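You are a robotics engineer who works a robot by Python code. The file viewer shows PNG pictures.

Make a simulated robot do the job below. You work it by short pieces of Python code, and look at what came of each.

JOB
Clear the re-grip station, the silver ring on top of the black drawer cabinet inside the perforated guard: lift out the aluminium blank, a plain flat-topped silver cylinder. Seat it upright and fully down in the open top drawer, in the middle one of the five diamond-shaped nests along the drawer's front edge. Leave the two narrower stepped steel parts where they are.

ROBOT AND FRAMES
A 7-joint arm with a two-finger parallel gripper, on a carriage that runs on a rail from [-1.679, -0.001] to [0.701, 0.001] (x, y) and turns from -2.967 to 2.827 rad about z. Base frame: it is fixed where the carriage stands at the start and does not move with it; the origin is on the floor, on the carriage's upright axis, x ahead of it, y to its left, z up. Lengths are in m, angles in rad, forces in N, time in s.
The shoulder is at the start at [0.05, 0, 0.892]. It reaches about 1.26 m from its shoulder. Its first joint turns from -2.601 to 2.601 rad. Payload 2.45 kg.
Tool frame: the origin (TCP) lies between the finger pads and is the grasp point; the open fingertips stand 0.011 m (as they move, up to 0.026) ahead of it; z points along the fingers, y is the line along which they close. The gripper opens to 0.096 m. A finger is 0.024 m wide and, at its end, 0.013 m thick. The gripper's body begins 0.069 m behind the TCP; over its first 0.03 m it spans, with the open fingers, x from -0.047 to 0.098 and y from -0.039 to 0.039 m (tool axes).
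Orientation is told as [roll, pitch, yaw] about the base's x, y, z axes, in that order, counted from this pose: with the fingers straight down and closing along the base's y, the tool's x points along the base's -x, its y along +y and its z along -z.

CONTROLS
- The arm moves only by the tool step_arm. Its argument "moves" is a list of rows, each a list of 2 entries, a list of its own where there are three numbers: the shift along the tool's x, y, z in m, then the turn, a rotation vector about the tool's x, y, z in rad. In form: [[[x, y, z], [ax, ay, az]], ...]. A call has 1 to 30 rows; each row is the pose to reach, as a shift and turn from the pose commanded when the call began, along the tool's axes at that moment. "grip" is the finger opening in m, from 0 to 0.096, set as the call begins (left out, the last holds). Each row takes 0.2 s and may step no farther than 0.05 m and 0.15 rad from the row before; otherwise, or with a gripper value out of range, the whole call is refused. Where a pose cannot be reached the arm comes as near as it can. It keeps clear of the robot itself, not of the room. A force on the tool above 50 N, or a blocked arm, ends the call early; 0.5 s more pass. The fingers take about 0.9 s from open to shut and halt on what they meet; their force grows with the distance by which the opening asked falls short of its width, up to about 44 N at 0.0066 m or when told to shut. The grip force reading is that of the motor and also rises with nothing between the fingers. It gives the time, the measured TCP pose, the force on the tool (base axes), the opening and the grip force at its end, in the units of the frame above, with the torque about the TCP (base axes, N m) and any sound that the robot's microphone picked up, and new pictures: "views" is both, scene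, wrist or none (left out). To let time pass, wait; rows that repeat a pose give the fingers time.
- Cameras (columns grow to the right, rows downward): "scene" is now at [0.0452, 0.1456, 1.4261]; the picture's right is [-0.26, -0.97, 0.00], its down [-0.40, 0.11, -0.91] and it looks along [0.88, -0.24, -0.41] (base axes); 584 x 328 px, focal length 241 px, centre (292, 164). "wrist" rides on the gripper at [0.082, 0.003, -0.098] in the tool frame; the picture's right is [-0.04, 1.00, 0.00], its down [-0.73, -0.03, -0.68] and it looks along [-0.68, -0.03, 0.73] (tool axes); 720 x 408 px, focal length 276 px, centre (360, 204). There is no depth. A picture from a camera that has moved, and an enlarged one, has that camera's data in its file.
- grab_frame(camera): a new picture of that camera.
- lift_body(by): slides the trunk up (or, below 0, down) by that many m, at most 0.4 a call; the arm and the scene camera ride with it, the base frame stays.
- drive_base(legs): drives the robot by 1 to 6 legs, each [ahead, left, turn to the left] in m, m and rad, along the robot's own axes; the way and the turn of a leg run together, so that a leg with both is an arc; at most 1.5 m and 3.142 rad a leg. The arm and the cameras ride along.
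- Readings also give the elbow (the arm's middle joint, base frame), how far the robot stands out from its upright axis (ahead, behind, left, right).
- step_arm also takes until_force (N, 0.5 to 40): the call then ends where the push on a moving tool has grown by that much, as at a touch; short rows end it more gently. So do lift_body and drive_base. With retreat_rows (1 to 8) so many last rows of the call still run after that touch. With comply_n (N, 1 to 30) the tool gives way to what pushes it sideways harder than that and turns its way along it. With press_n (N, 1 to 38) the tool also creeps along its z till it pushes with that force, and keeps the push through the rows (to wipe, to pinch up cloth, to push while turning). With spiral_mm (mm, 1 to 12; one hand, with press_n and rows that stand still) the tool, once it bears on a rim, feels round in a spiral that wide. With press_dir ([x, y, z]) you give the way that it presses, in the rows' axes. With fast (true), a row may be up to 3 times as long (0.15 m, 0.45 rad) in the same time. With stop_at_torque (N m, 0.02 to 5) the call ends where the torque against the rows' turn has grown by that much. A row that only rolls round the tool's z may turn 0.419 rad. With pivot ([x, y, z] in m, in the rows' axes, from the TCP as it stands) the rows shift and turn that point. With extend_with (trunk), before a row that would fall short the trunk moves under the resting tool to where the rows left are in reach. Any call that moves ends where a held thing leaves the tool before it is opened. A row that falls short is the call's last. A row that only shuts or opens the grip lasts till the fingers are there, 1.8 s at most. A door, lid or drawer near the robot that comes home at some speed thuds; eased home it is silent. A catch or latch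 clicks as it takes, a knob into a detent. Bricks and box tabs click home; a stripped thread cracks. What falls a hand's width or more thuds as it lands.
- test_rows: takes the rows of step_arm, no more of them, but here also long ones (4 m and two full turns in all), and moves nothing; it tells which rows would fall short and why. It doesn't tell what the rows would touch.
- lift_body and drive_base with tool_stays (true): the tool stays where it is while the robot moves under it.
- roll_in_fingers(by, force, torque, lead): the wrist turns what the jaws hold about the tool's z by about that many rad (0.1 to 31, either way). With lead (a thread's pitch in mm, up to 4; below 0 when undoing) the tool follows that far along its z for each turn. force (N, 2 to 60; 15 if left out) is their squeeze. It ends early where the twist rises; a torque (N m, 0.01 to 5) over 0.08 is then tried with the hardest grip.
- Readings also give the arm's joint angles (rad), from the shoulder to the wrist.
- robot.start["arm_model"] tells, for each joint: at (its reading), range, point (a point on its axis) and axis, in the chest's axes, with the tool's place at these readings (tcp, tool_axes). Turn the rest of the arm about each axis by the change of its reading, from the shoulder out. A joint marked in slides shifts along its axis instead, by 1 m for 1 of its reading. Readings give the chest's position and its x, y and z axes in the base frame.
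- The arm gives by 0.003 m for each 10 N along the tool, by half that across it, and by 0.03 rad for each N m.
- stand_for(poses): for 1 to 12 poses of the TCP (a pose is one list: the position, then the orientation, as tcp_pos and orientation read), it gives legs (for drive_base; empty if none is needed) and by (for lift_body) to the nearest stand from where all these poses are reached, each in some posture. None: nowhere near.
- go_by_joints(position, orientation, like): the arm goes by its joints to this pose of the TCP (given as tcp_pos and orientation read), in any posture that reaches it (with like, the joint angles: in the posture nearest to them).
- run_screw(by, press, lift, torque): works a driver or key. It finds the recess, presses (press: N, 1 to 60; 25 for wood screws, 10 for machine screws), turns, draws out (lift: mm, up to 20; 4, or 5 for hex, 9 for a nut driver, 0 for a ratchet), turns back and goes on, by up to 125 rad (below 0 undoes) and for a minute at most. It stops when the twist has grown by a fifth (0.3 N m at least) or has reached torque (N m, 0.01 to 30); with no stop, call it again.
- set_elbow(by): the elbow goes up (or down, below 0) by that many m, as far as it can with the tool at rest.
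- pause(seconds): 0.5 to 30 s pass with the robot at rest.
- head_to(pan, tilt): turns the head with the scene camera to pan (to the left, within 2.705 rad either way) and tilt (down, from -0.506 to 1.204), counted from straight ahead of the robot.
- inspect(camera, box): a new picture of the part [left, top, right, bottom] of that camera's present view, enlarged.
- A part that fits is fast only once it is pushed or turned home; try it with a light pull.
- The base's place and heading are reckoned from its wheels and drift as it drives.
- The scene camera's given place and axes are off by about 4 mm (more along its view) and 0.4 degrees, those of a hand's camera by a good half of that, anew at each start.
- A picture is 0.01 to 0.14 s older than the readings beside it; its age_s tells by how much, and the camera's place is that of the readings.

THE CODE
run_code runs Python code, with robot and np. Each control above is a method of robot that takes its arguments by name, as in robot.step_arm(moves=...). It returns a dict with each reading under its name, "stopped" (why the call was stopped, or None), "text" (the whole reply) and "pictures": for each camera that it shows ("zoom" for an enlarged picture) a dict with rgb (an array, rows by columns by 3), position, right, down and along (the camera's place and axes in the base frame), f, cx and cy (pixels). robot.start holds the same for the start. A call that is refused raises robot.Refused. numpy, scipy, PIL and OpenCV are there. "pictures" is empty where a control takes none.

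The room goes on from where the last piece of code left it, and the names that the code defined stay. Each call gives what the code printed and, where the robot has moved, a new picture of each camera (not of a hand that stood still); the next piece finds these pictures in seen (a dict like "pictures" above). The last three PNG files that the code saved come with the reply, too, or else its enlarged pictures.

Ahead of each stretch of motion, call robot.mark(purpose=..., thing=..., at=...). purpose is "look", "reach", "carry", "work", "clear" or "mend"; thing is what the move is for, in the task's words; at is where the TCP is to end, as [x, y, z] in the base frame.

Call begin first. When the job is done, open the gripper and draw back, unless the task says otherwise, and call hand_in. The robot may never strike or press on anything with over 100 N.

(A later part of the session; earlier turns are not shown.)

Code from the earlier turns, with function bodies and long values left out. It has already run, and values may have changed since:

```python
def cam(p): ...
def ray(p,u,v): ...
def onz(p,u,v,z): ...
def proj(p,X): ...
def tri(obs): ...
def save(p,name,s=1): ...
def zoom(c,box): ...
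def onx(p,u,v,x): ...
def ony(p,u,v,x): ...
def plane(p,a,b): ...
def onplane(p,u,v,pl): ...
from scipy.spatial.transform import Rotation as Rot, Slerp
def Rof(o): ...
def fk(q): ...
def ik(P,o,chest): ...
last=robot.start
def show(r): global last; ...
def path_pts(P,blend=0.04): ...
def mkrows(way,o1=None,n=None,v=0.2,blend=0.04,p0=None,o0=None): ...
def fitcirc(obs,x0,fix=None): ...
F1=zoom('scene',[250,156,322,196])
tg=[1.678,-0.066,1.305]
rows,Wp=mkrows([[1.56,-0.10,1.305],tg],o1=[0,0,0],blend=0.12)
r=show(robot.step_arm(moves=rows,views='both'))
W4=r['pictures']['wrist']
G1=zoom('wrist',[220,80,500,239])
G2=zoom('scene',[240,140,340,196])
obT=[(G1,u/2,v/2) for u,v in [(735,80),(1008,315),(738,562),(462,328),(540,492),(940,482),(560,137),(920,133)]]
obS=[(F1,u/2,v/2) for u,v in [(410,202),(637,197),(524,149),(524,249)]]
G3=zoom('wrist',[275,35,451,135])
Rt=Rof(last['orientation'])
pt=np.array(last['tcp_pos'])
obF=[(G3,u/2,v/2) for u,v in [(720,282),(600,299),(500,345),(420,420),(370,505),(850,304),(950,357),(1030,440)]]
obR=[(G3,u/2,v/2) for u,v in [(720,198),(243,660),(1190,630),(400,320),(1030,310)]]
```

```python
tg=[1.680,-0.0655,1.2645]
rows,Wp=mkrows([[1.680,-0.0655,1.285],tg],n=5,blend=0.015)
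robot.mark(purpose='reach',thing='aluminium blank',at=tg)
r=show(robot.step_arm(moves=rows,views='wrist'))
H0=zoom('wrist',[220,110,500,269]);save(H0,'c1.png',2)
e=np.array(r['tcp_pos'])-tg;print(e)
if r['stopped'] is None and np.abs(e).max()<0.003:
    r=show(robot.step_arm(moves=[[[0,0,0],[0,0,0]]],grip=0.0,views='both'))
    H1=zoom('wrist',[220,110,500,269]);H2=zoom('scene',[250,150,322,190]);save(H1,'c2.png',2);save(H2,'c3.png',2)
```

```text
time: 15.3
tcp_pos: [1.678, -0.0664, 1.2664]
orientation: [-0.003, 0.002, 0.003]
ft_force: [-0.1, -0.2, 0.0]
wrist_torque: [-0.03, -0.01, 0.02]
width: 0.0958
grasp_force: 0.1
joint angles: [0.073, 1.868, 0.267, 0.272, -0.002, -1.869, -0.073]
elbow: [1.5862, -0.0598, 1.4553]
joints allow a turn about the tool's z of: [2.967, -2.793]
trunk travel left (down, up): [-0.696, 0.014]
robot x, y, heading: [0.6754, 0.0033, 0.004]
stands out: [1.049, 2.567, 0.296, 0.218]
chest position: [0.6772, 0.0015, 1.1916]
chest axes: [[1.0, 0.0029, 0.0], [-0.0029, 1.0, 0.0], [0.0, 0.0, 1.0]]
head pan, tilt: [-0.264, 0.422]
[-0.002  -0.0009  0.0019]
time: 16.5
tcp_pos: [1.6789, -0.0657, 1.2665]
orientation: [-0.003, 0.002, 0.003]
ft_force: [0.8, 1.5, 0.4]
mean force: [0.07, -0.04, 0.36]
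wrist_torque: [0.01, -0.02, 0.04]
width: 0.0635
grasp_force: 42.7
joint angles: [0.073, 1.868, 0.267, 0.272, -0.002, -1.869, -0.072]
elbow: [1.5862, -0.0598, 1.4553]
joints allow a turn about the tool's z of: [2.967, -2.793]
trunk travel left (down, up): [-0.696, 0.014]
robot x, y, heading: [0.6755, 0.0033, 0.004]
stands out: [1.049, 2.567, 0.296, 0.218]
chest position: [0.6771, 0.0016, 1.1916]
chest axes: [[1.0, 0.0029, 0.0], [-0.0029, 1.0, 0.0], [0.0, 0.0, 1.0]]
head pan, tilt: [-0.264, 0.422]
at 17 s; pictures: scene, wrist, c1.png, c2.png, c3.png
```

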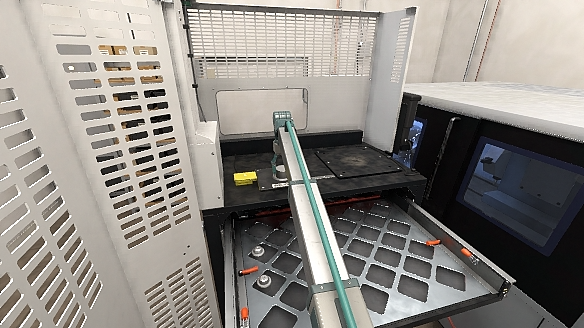

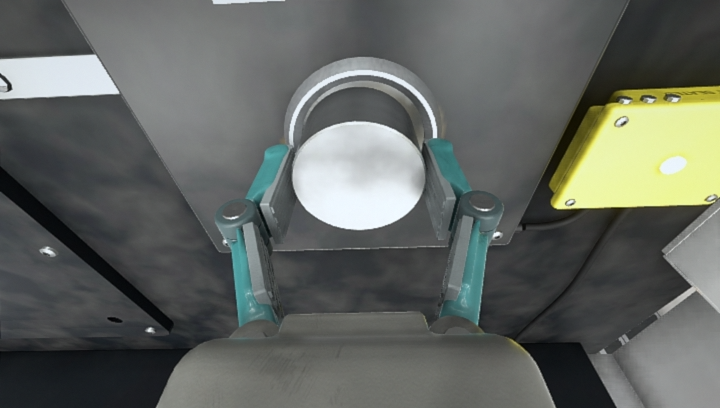

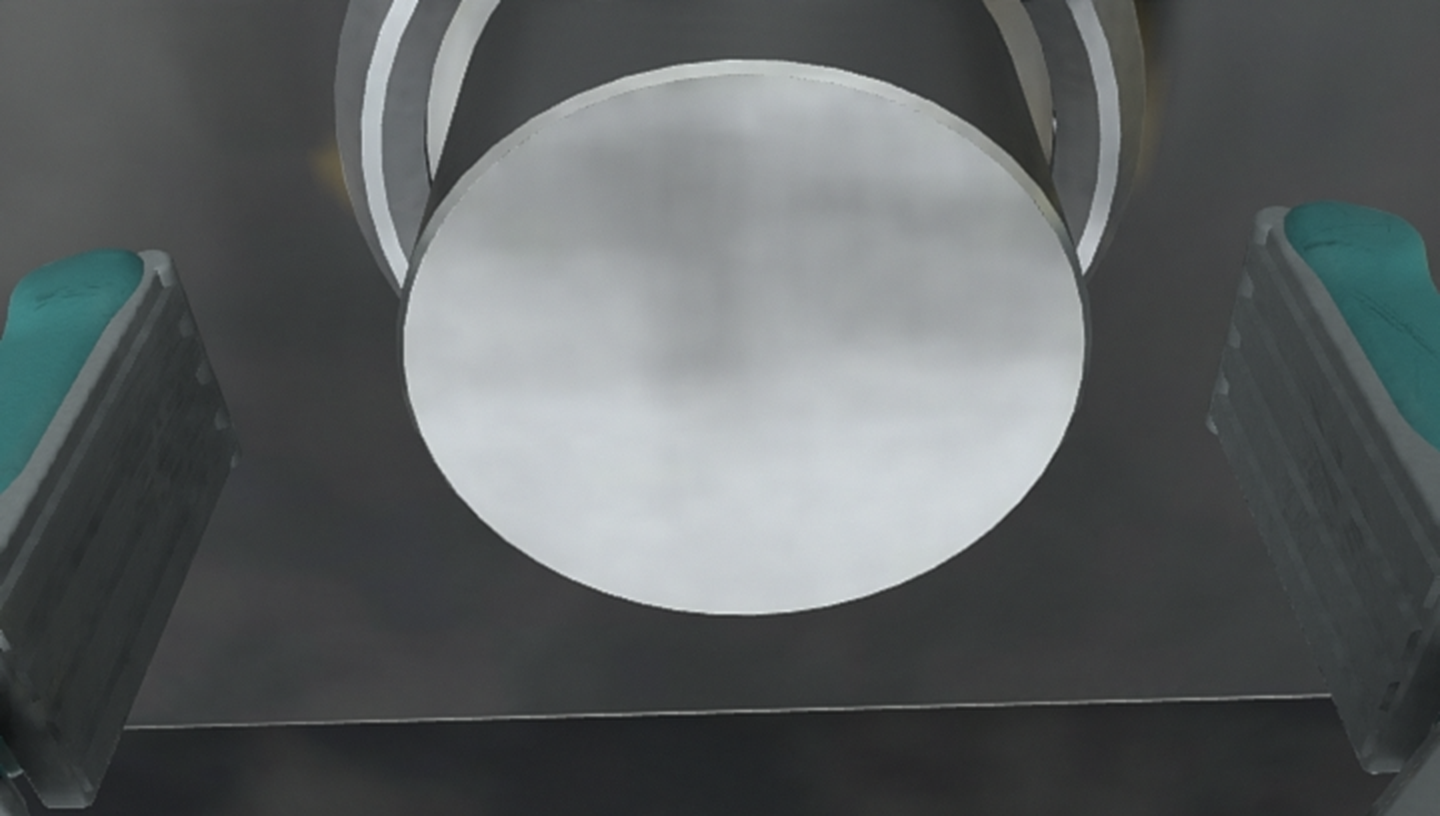

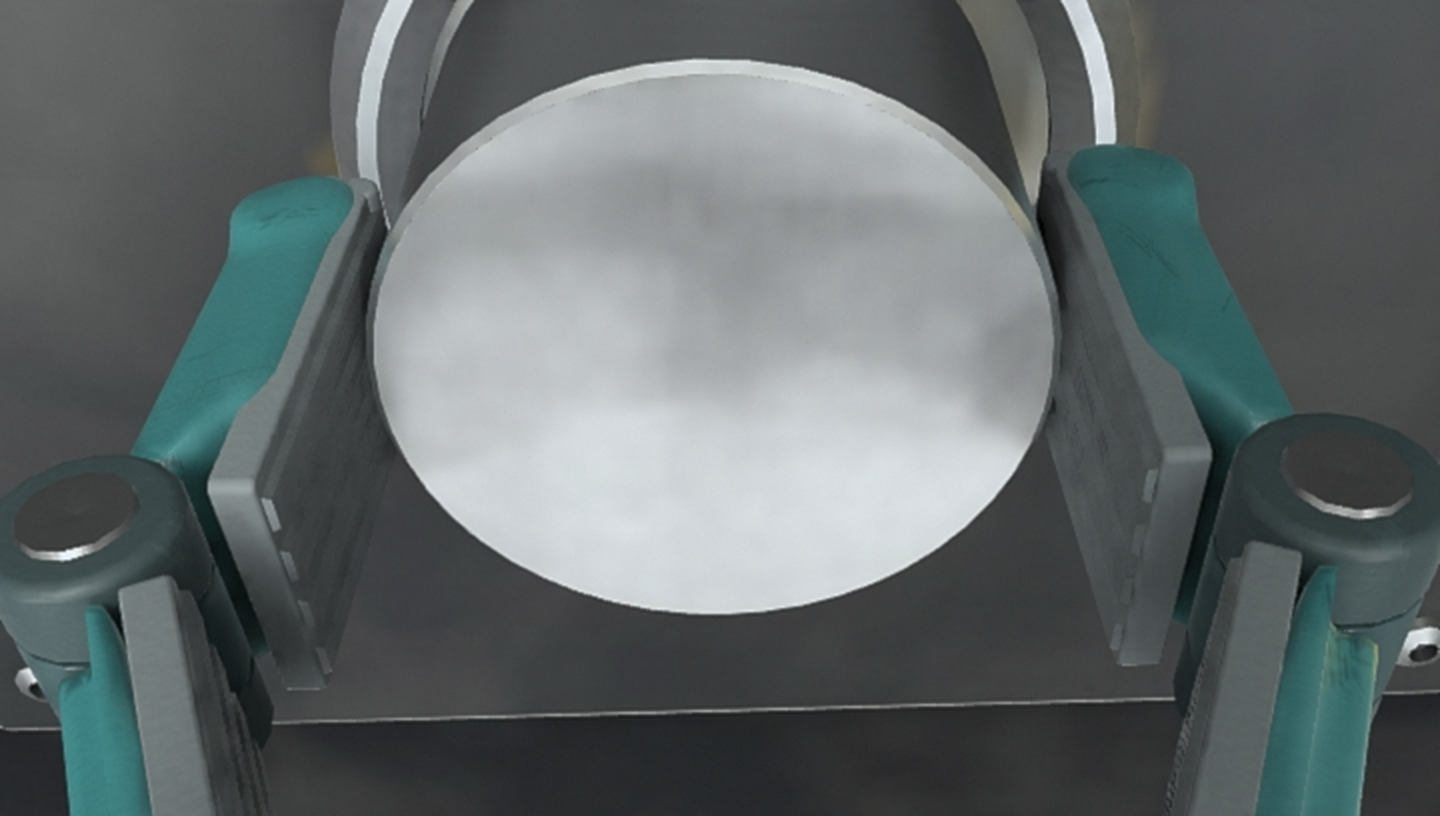

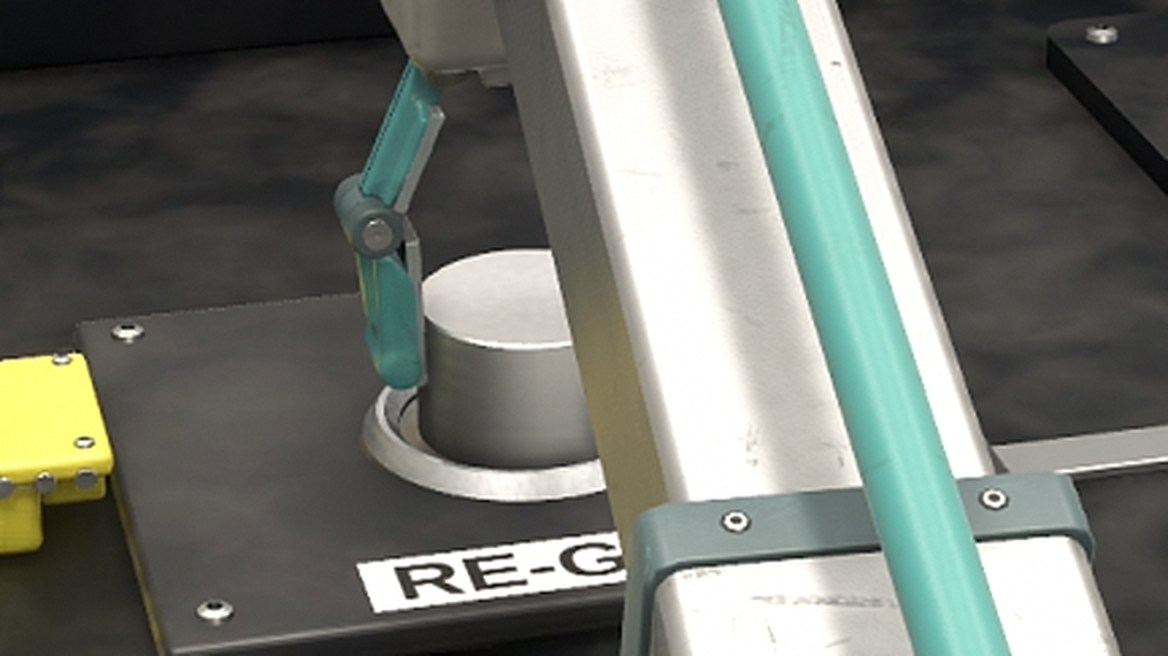

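```python
def mkrows2(way,n,blend,ramp=6,o1=None):
    p0=np.array(last['tcp_pos']);Ra=Rof(last['orientation']);Rb=Ra if o1 is None else Rof(o1)
    pts=path_pts([p0]+list(way),blend);s=np.r_[0,np.cumsum(np.linalg.norm(np.diff(pts,axis=0),axis=1)+1e-9)]
    w=np.minimum(1,np.minimum(np.arange(n)+0.6,n-np.arange(n)-0.4)/ramp);u=np.cumsum(w)/w.sum()
    rv=Rot.from_matrix(Ra.T@Rb).as_rotvec();rows=[];W=[]
    for t in u:
        p=np.array([np.interp(t*s[-1],s,pts[:,k]) for k in range(3)]);W.append(p)
        rows.append([[float(x) for x in Ra.T@(p-p0)],[float(x) for x in rv*t]])
    return rows,np.array(W)
grasp=last
p0=np.array(last['tcp_pos']);tg=[1.146,-0.227,1.115]
rows,Wp=mkrows2([[p0[0],p0[1],1.312],[1.45,-0.135,1.298],[1.146,-0.227,1.155],tg],n=24,blend=[0.028,0.08,0.035],ramp=5)
print(Wp);print([ik(p,[0,0,0],np.array(last['chest position']))[1] for p in Wp])
t=robot.test_rows(moves=rows)['text'];print(t)
if t.startswith('every row'):
    robot.mark(purpose='carry',thing='aluminium blank',at=tg)
    r=show(robot.step_arm(moves=rows,views='both'))
    W5=r['pictures']['wrist']
    I1=zoom('wrist',[180,0,540,204]);save(I1,'c1.png',2)
    I2=zoom('wrist',[220,110,500,269]);save(I2,'c2.png',2)
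```

```text
[[ 1.6789 -0.0657  1.2706]
 [ 1.6789 -0.0657  1.2815]
 [ 1.6762 -0.0665  1.2988]
 [ 1.657  -0.0723  1.3104]
 [ 1.6271 -0.0814  1.3088]
 [ 1.5946 -0.0912  1.3068]
 [ 1.5621 -0.1011  1.3049]
 [ 1.5296 -0.1109  1.3029]
 [ 1.4972 -0.1207  1.2998]
 [ 1.4651 -0.1304  1.2941]
 [ 1.4336 -0.14    1.2858]
 [ 1.4027 -0.1493  1.275 ]
 [ 1.3728 -0.1584  1.2617]
 [ 1.3431 -0.1674  1.2477]
 [ 1.3134 -0.1763  1.2337]
 [ 1.2837 -0.1853  1.2198]
 [ 1.254  -0.1943  1.2058]
 [ 1.2244 -0.2033  1.1919]
 [ 1.1947 -0.2123  1.1779]
 [ 1.1677 -0.2204  1.1644]
 [ 1.1519 -0.2252  1.1467]
 [ 1.1467 -0.2268  1.1299]
 [ 1.146  -0.227   1.1191]
 [ 1.146  -0.227   1.115 ]]
[True, True, True, True, True, True, True, True, True, True, True, True, True, True, True, True, True, True, True, True, True, True, True, True]
every row is in reach
time: 21.7
tcp_pos: [1.1464, -0.226, 1.1138]
orientation: [-0.003, 0.002, 0.003]
ft_force: [-0.1, 0.9, -3.9]
wrist_torque: [0.02, 0.01, 0.01]
width: 0.0635
grasp_force: 43.3
joint angles: [0.499, 1.854, 0.016, 0.021, -0.003, -1.855, -0.499]
elbow: [1.0657, -0.1801, 1.3039]
joints allow a turn about the tool's z of: [3.491, -2.443]
trunk travel left (down, up): [-0.696, 0.014]
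robot x, y, heading: [0.6755, 0.0033, 0.004]
stands out: [0.519, 2.567, 0.296, 0.281]
chest position: [0.6773, 0.0015, 1.1916]
chest axes: [[1.0, 0.0029, -0.0001], [-0.0029, 1.0, 0.0001], [0.0001, -0.0001, 1.0]]
head pan, tilt: [-0.264, 0.422]
at 22 s; pictures: scene, wrist, c1.png, c2.png
```

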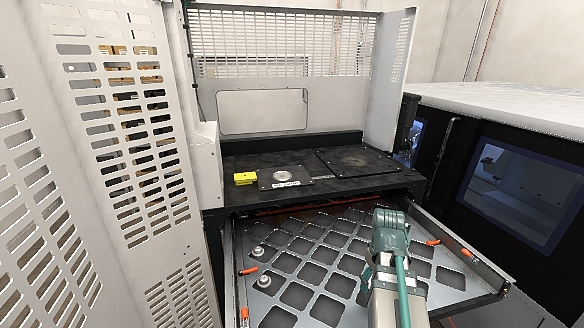

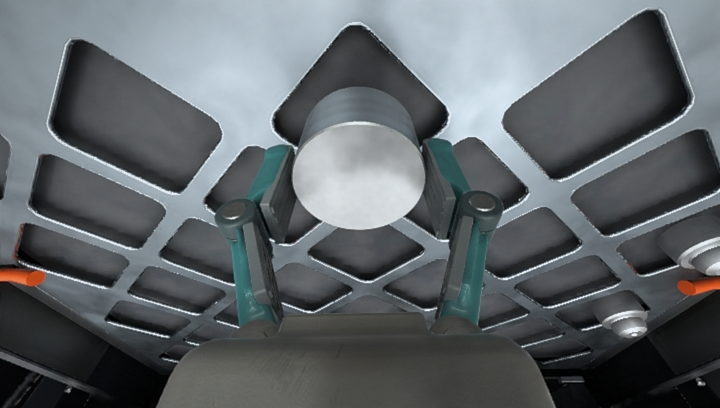

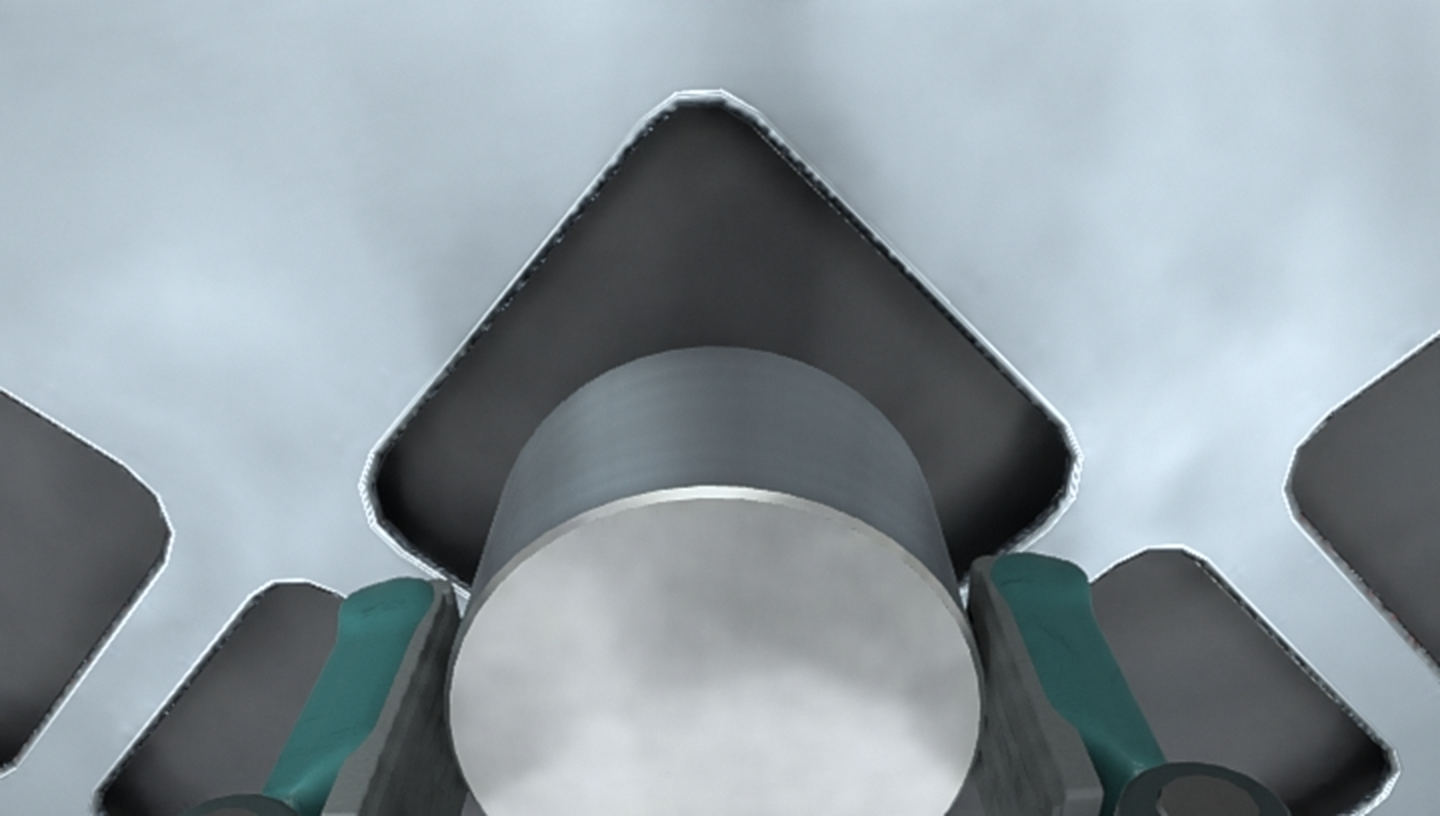

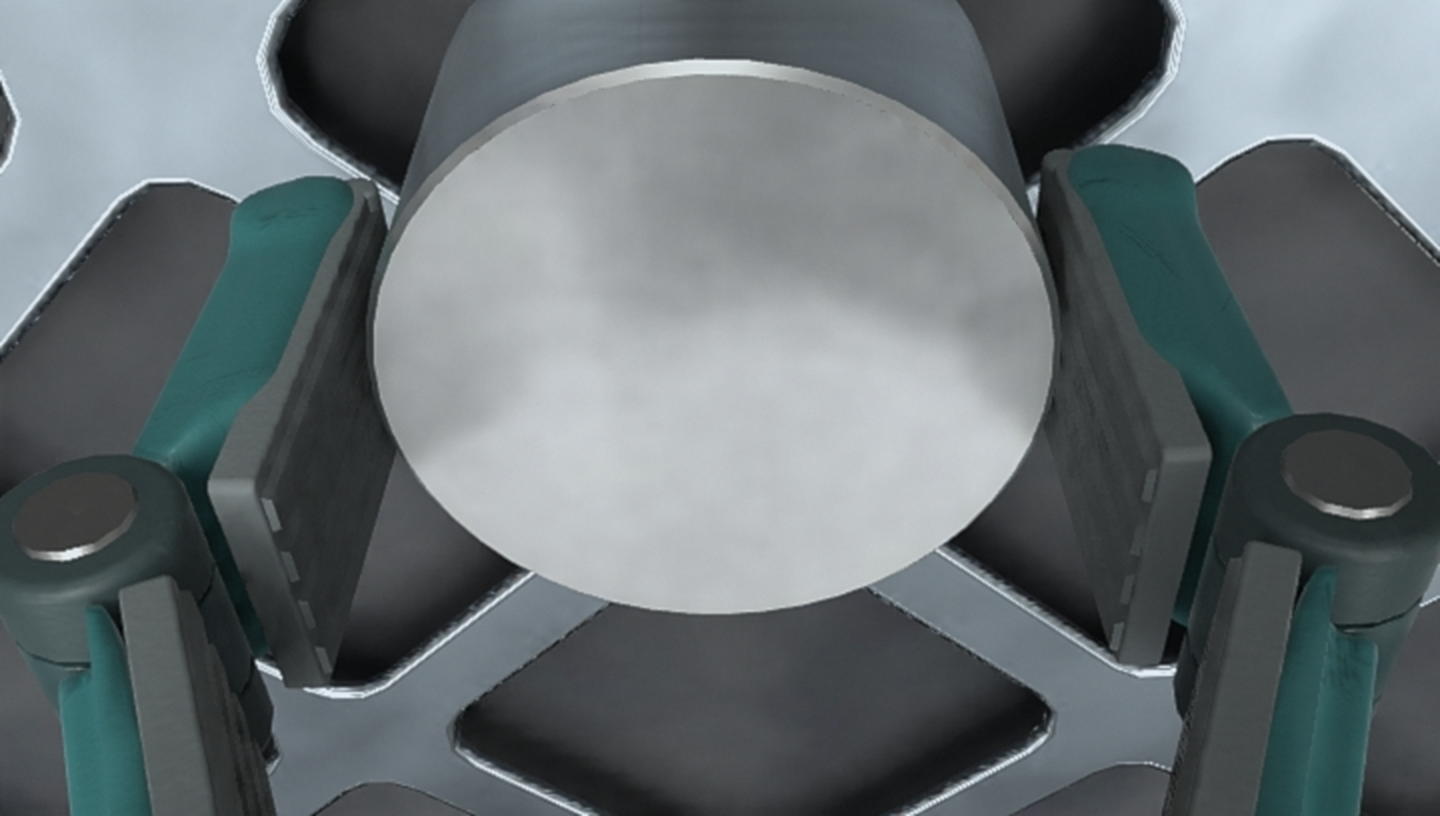

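```python
for z in (1.045,1.047,1.05):
    N=np.array([onz(I1,u/2,v/2,z) for u,v in [(700,94),(1078,467),(366,490)]]);print(z,N,(N[1]+N[2])/2,N[1,1]-N[2,1])
ob=[(I2,u/2,v/2) for u,v in [(712,74),(1054,335),(716,614),(374,340)]]
print(fitcirc(ob,[1.146,-0.226,1.11,0.0308],{3:0.0308}))
ob=[(I1,u/2,v/2) for u,v in [(715,346),(600,376),(530,437),(830,375),(900,435)]]
print(fitcirc(ob,[1.146,-0.226,1.07,0.0315],{3:0.0315}))
```

```text
1.045 [[ 1.0921 -0.2249  1.045 ]
 [ 1.144  -0.1681  1.045 ]
 [ 1.1437 -0.2808  1.045 ]] [ 1.1439 -0.2244  1.045 ] 0.11274158808947343
1.047 [[ 1.0918 -0.2249  1.047 ]
 [ 1.143  -0.1687  1.047 ]
 [ 1.1428 -0.2801  1.047 ]] [ 1.1429 -0.2244  1.047 ] 0.11137336493304775
1.05 [[ 1.0913 -0.2248  1.05  ]
 [ 1.1416 -0.1697  1.05  ]
 [ 1.1413 -0.279   1.05  ]] [ 1.1415 -0.2243  1.05  ] 0.10932103019840922
(array([ 1.1462, -0.2249,  1.1084,  0.0308]), array([ 0.06, -0.05,  0.04, -0.05]))
(array([ 1.1464, -0.225 ,  1.0687,  0.0315]), array([ 0.04, -0.04,  0.02, -0.01, -0.  ]))
at 22 s; pictures: none, as the robot has not moved
```

```python
p0=np.array(last['tcp_pos']);Ra=Rof(last['orientation'])
dz=[0.005,0.010,0.015,0.020,0.025,0.030,0.034,0.037,0.039,0.041,0.043,0.045,0.047,0.049,0.051]
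rows=[[[float(x) for x in Ra.T@np.array([-0.002*min(1,d/0.015),0.0005*min(1,d/0.015),-d])],[0,0,0]] for d in dz]
robot.mark(purpose='carry',thing='aluminium blank',at=[1.1444,-0.2255,1.072])
r=show(robot.step_arm(moves=rows,until_force=5,views='both'))
J1=zoom('wrist',[180,20,540,224]);save(J1,'c1.png',2)
J2=zoom('wrist',[220,110,500,269]);save(J2,'c2.png',2)
J3=zoom('scene',[320,270,424,328]);save(J3,'c3.png',2)
```

```text
time: 24.4
tcp_pos: [1.1456, -0.2265, 1.0731]
orientation: [-0.003, 0.002, 0.003]
ft_force: [0.1, -0.3, -2.5]
wrist_torque: [0.0, -0.01, 0.02]
width: 0.0635
grasp_force: 42.6
joint angles: [0.501, 1.777, 0.01, 0.014, -0.002, -1.778, -0.499]
elbow: [1.0623, -0.1774, 1.2691]
joints allow a turn about the tool's z of: [3.491, -2.443]
trunk travel left (down, up): [-0.696, 0.014]
robot x, y, heading: [0.6754, 0.0033, 0.004]
stands out: [0.518, 2.567, 0.296, 0.281]
chest position: [0.6773, 0.0015, 1.1915]
chest axes: [[1.0, 0.0029, -0.0001], [-0.0029, 1.0, 0.0001], [0.0001, -0.0001, 1.0]]
head pan, tilt: [-0.264, 0.422]
stopped in row 11: the force on the tool changed by as much as was asked; the commanded pose now lies on the row's line, as far along as the tool got
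at 24 s; pictures: scene, wrist, c1.png, c2.png, c3.png
```

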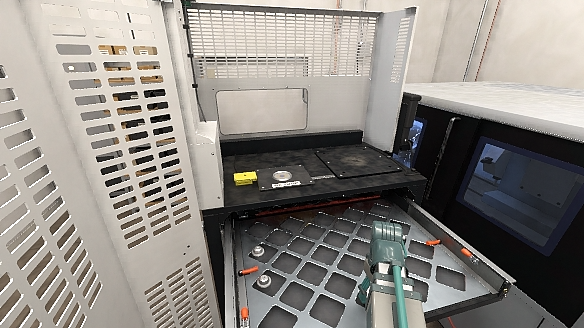

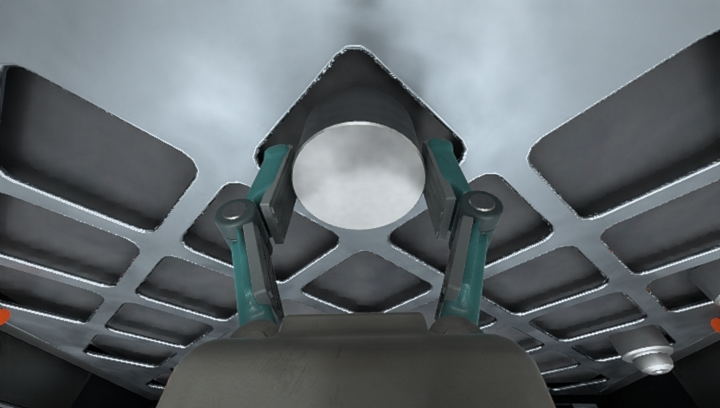

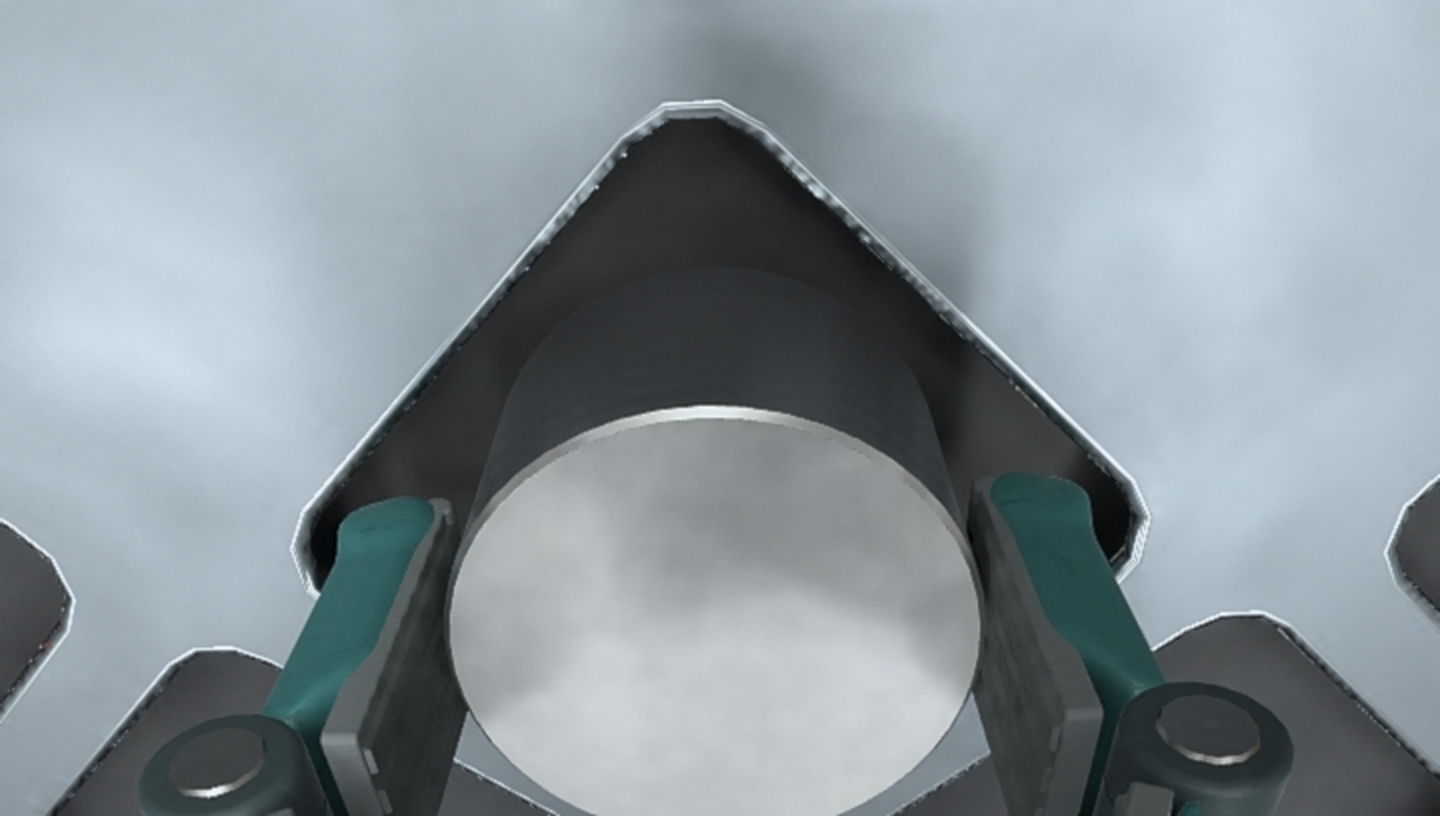

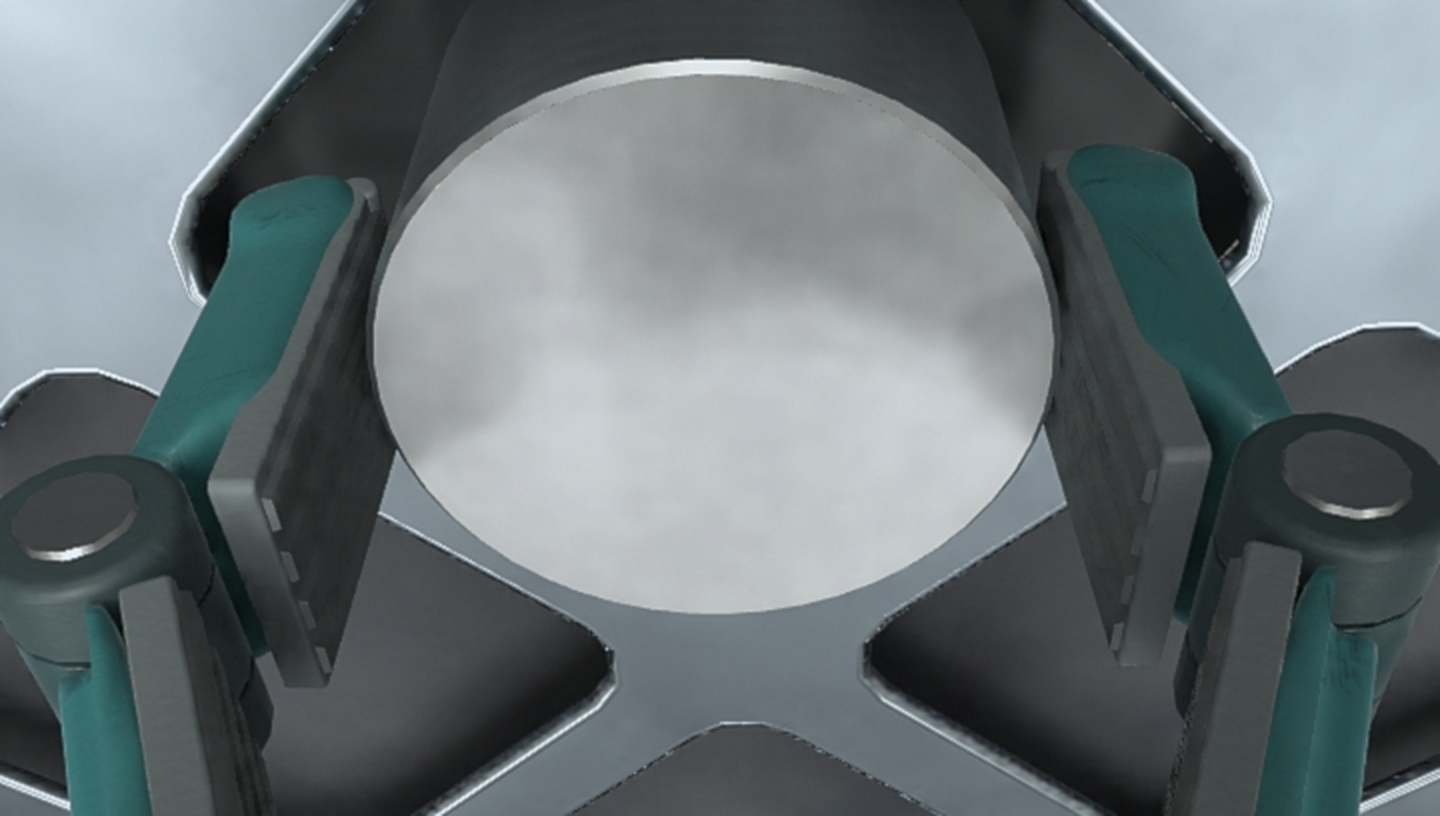

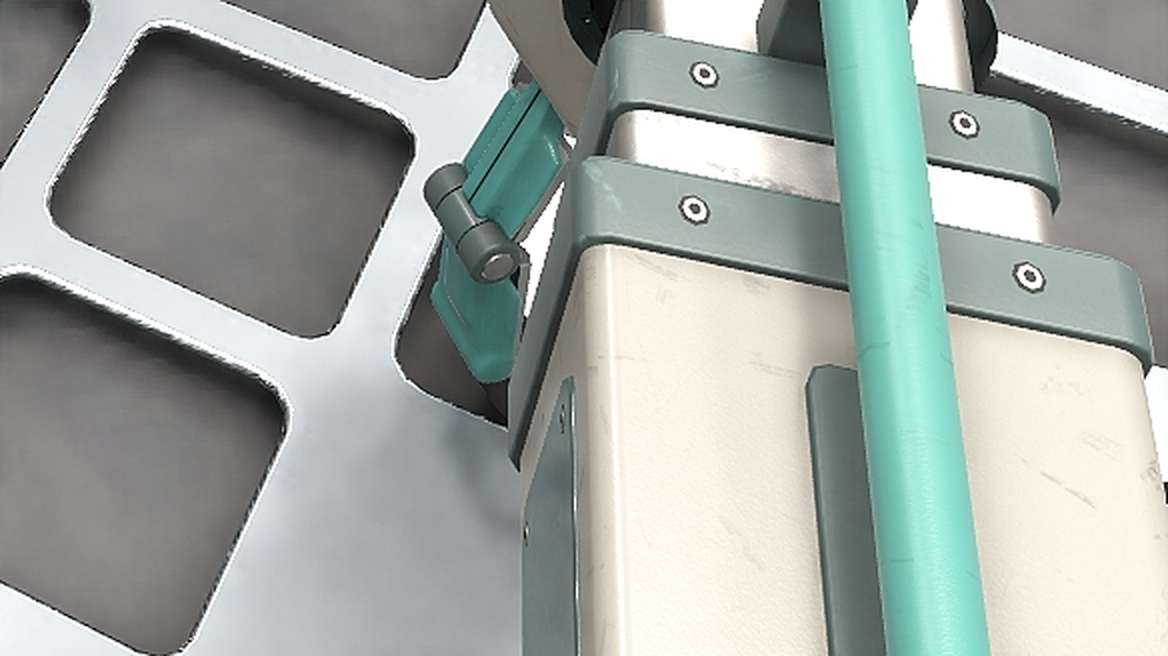

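```python
p0=np.array(last['tcp_pos']);tg=[float(p0[0]),float(p0[1]),1.19]
robot.mark(purpose='clear',thing='aluminium blank',at=tg)
r=show(robot.step_arm(moves=[[[0,0,0],[0,0,0]]],grip=0.096))
if r['stopped'] is None and r['width']>0.085:
    rows,Wp=mkrows([tg],n=6)
    r=show(robot.step_arm(moves=rows,views='both'))
K1=zoom('wrist',[240,10,480,146]);save(K1,'c1.png',2)
K2=zoom('scene',[250,156,322,196]);save(K2,'c2.png',2)
K3=zoom('scene',[240,240,396,328]);save(K3,'c3.png',2)
```

```text
time: 25.2
tcp_pos: [1.1456, -0.2265, 1.0731]
orientation: [-0.003, 0.002, 0.003]
ft_force: [0.3, 0.1, 0.1]
mean force: [0.17, -0.22, -0.89]
wrist_torque: [0.01, 0.01, -0.02]
width: 0.0956
grasp_force: 0.0
joint angles: [0.501, 1.777, 0.01, 0.016, -0.002, -1.778, -0.499]
elbow: [1.0623, -0.1774, 1.2691]
joints allow a turn about the tool's z of: [3.491, -2.443]
trunk travel left (down, up): [-0.696, 0.014]
robot x, y, heading: [0.6754, 0.0033, 0.004]
stands out: [0.518, 2.567, 0.296, 0.298]
chest position: [0.6771, 0.0016, 1.1916]
chest axes: [[1.0, 0.0029, 0.0], [-0.0029, 1.0, 0.0], [0.0, 0.0, 1.0]]
head pan, tilt: [-0.264, 0.422]
time: 26.9
tcp_pos: [1.1444, -0.2266, 1.1912]
orientation: [-0.003, 0.002, 0.003]
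ft_force: [0.5, -0.6, 0.5]
wrist_torque: [0.0, 0.0, -0.05]
width: 0.0956
grasp_force: 0.0
joint angles: [0.503, 1.997, 0.03, 0.033, -0.002, -1.998, -0.503]
elbow: [1.0637, -0.1798, 1.3642]
joints allow a turn about the tool's z of: [3.491, -2.443]
trunk travel left (down, up): [-0.696, 0.014]
robot x, y, heading: [0.6754, 0.0033, 0.004]
stands out: [0.517, 2.567, 0.296, 0.299]
chest position: [0.6771, 0.0016, 1.1916]
chest axes: [[1.0, 0.0029, 0.0], [-0.0029, 1.0, 0.0], [0.0, 0.0, 1.0]]
head pan, tilt: [-0.264, 0.422]
at 27 s; pictures: scene, wrist, c1.png, c2.png, c3.png
```

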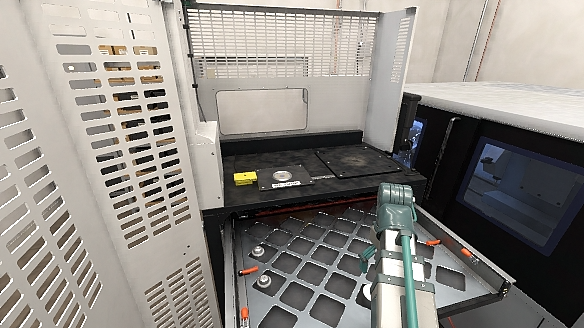

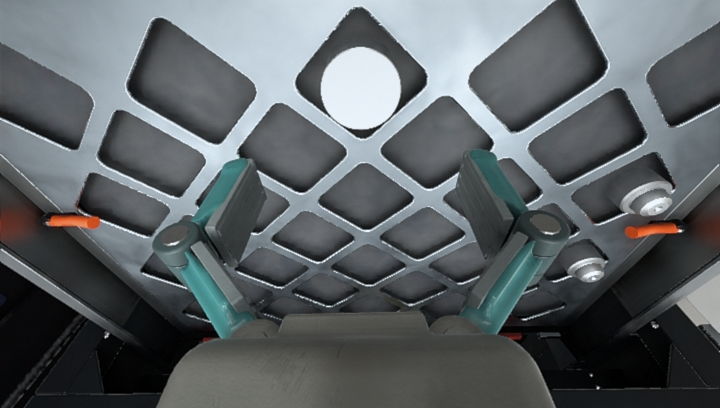

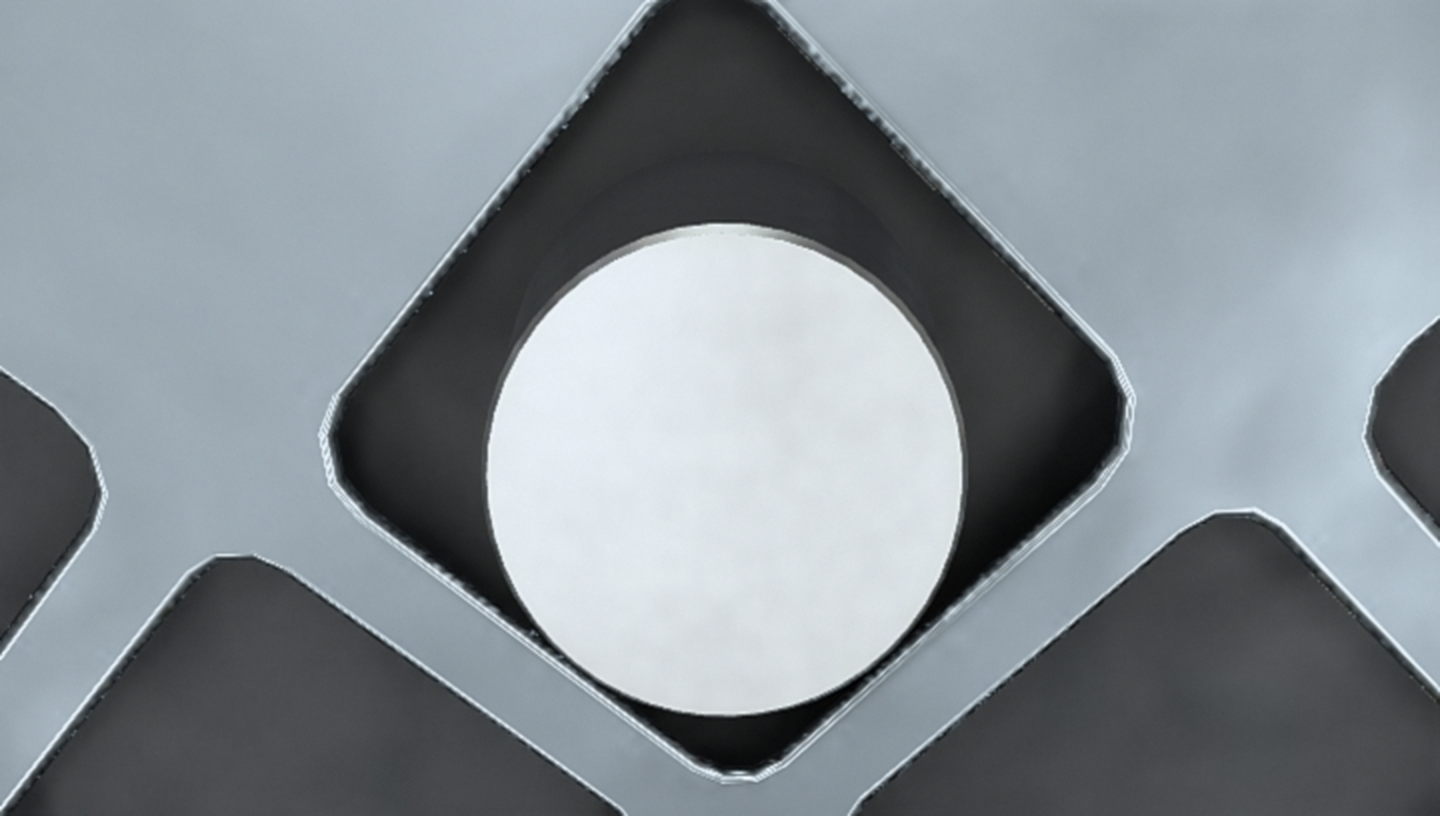

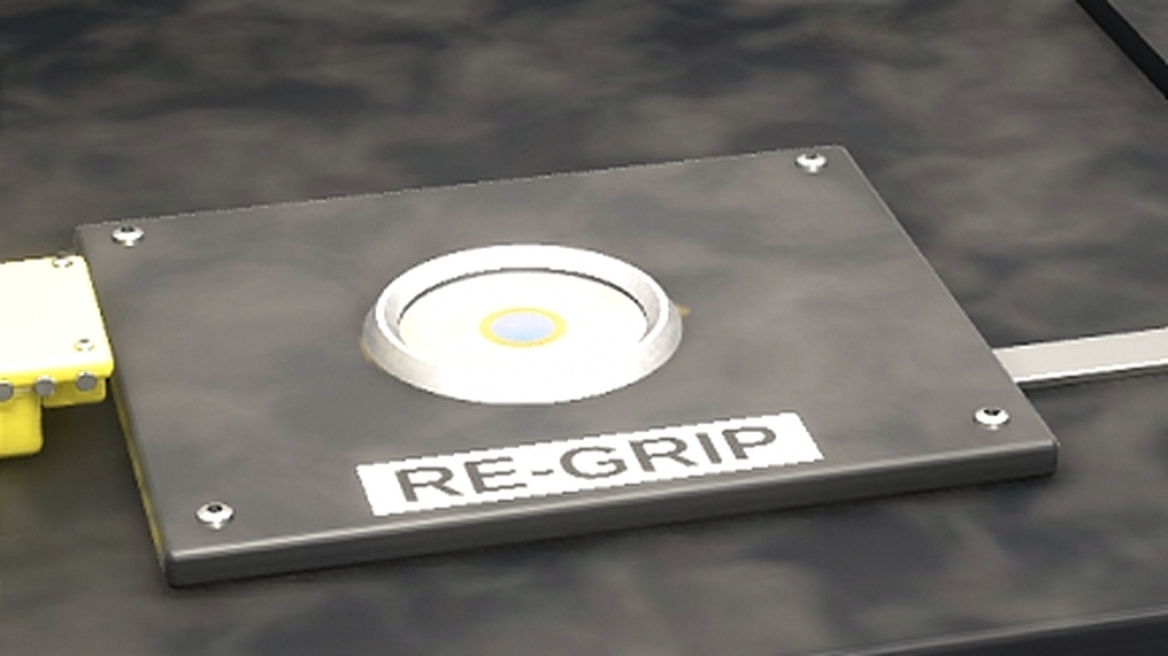

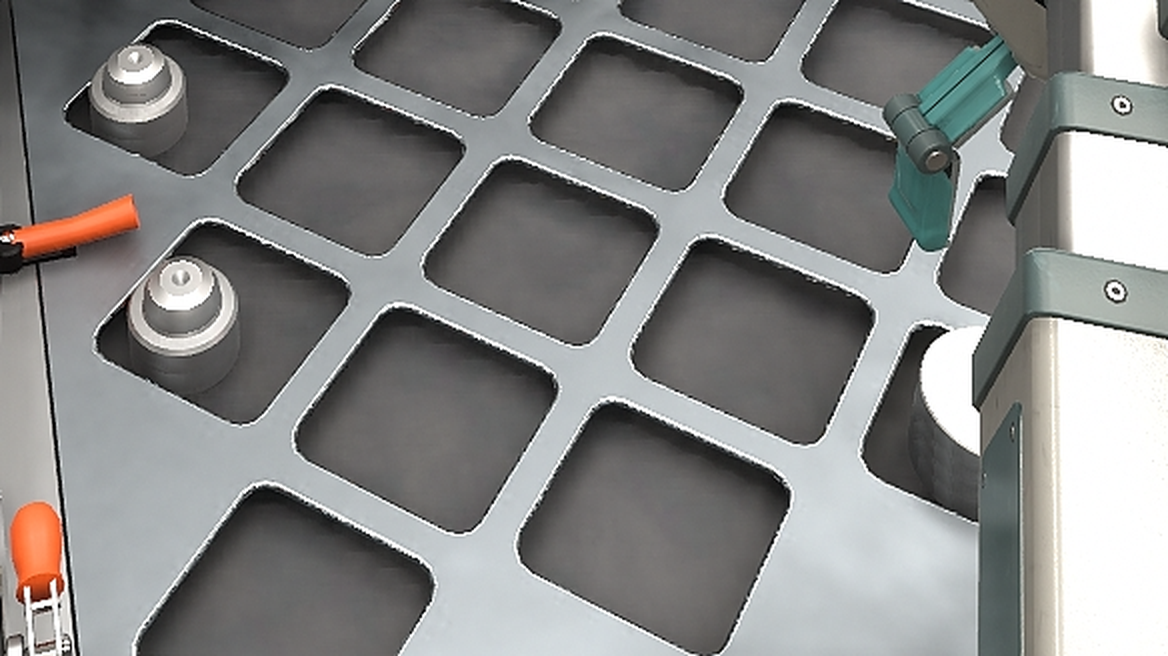

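Request:
hand_in()

```text
Handed in.
```

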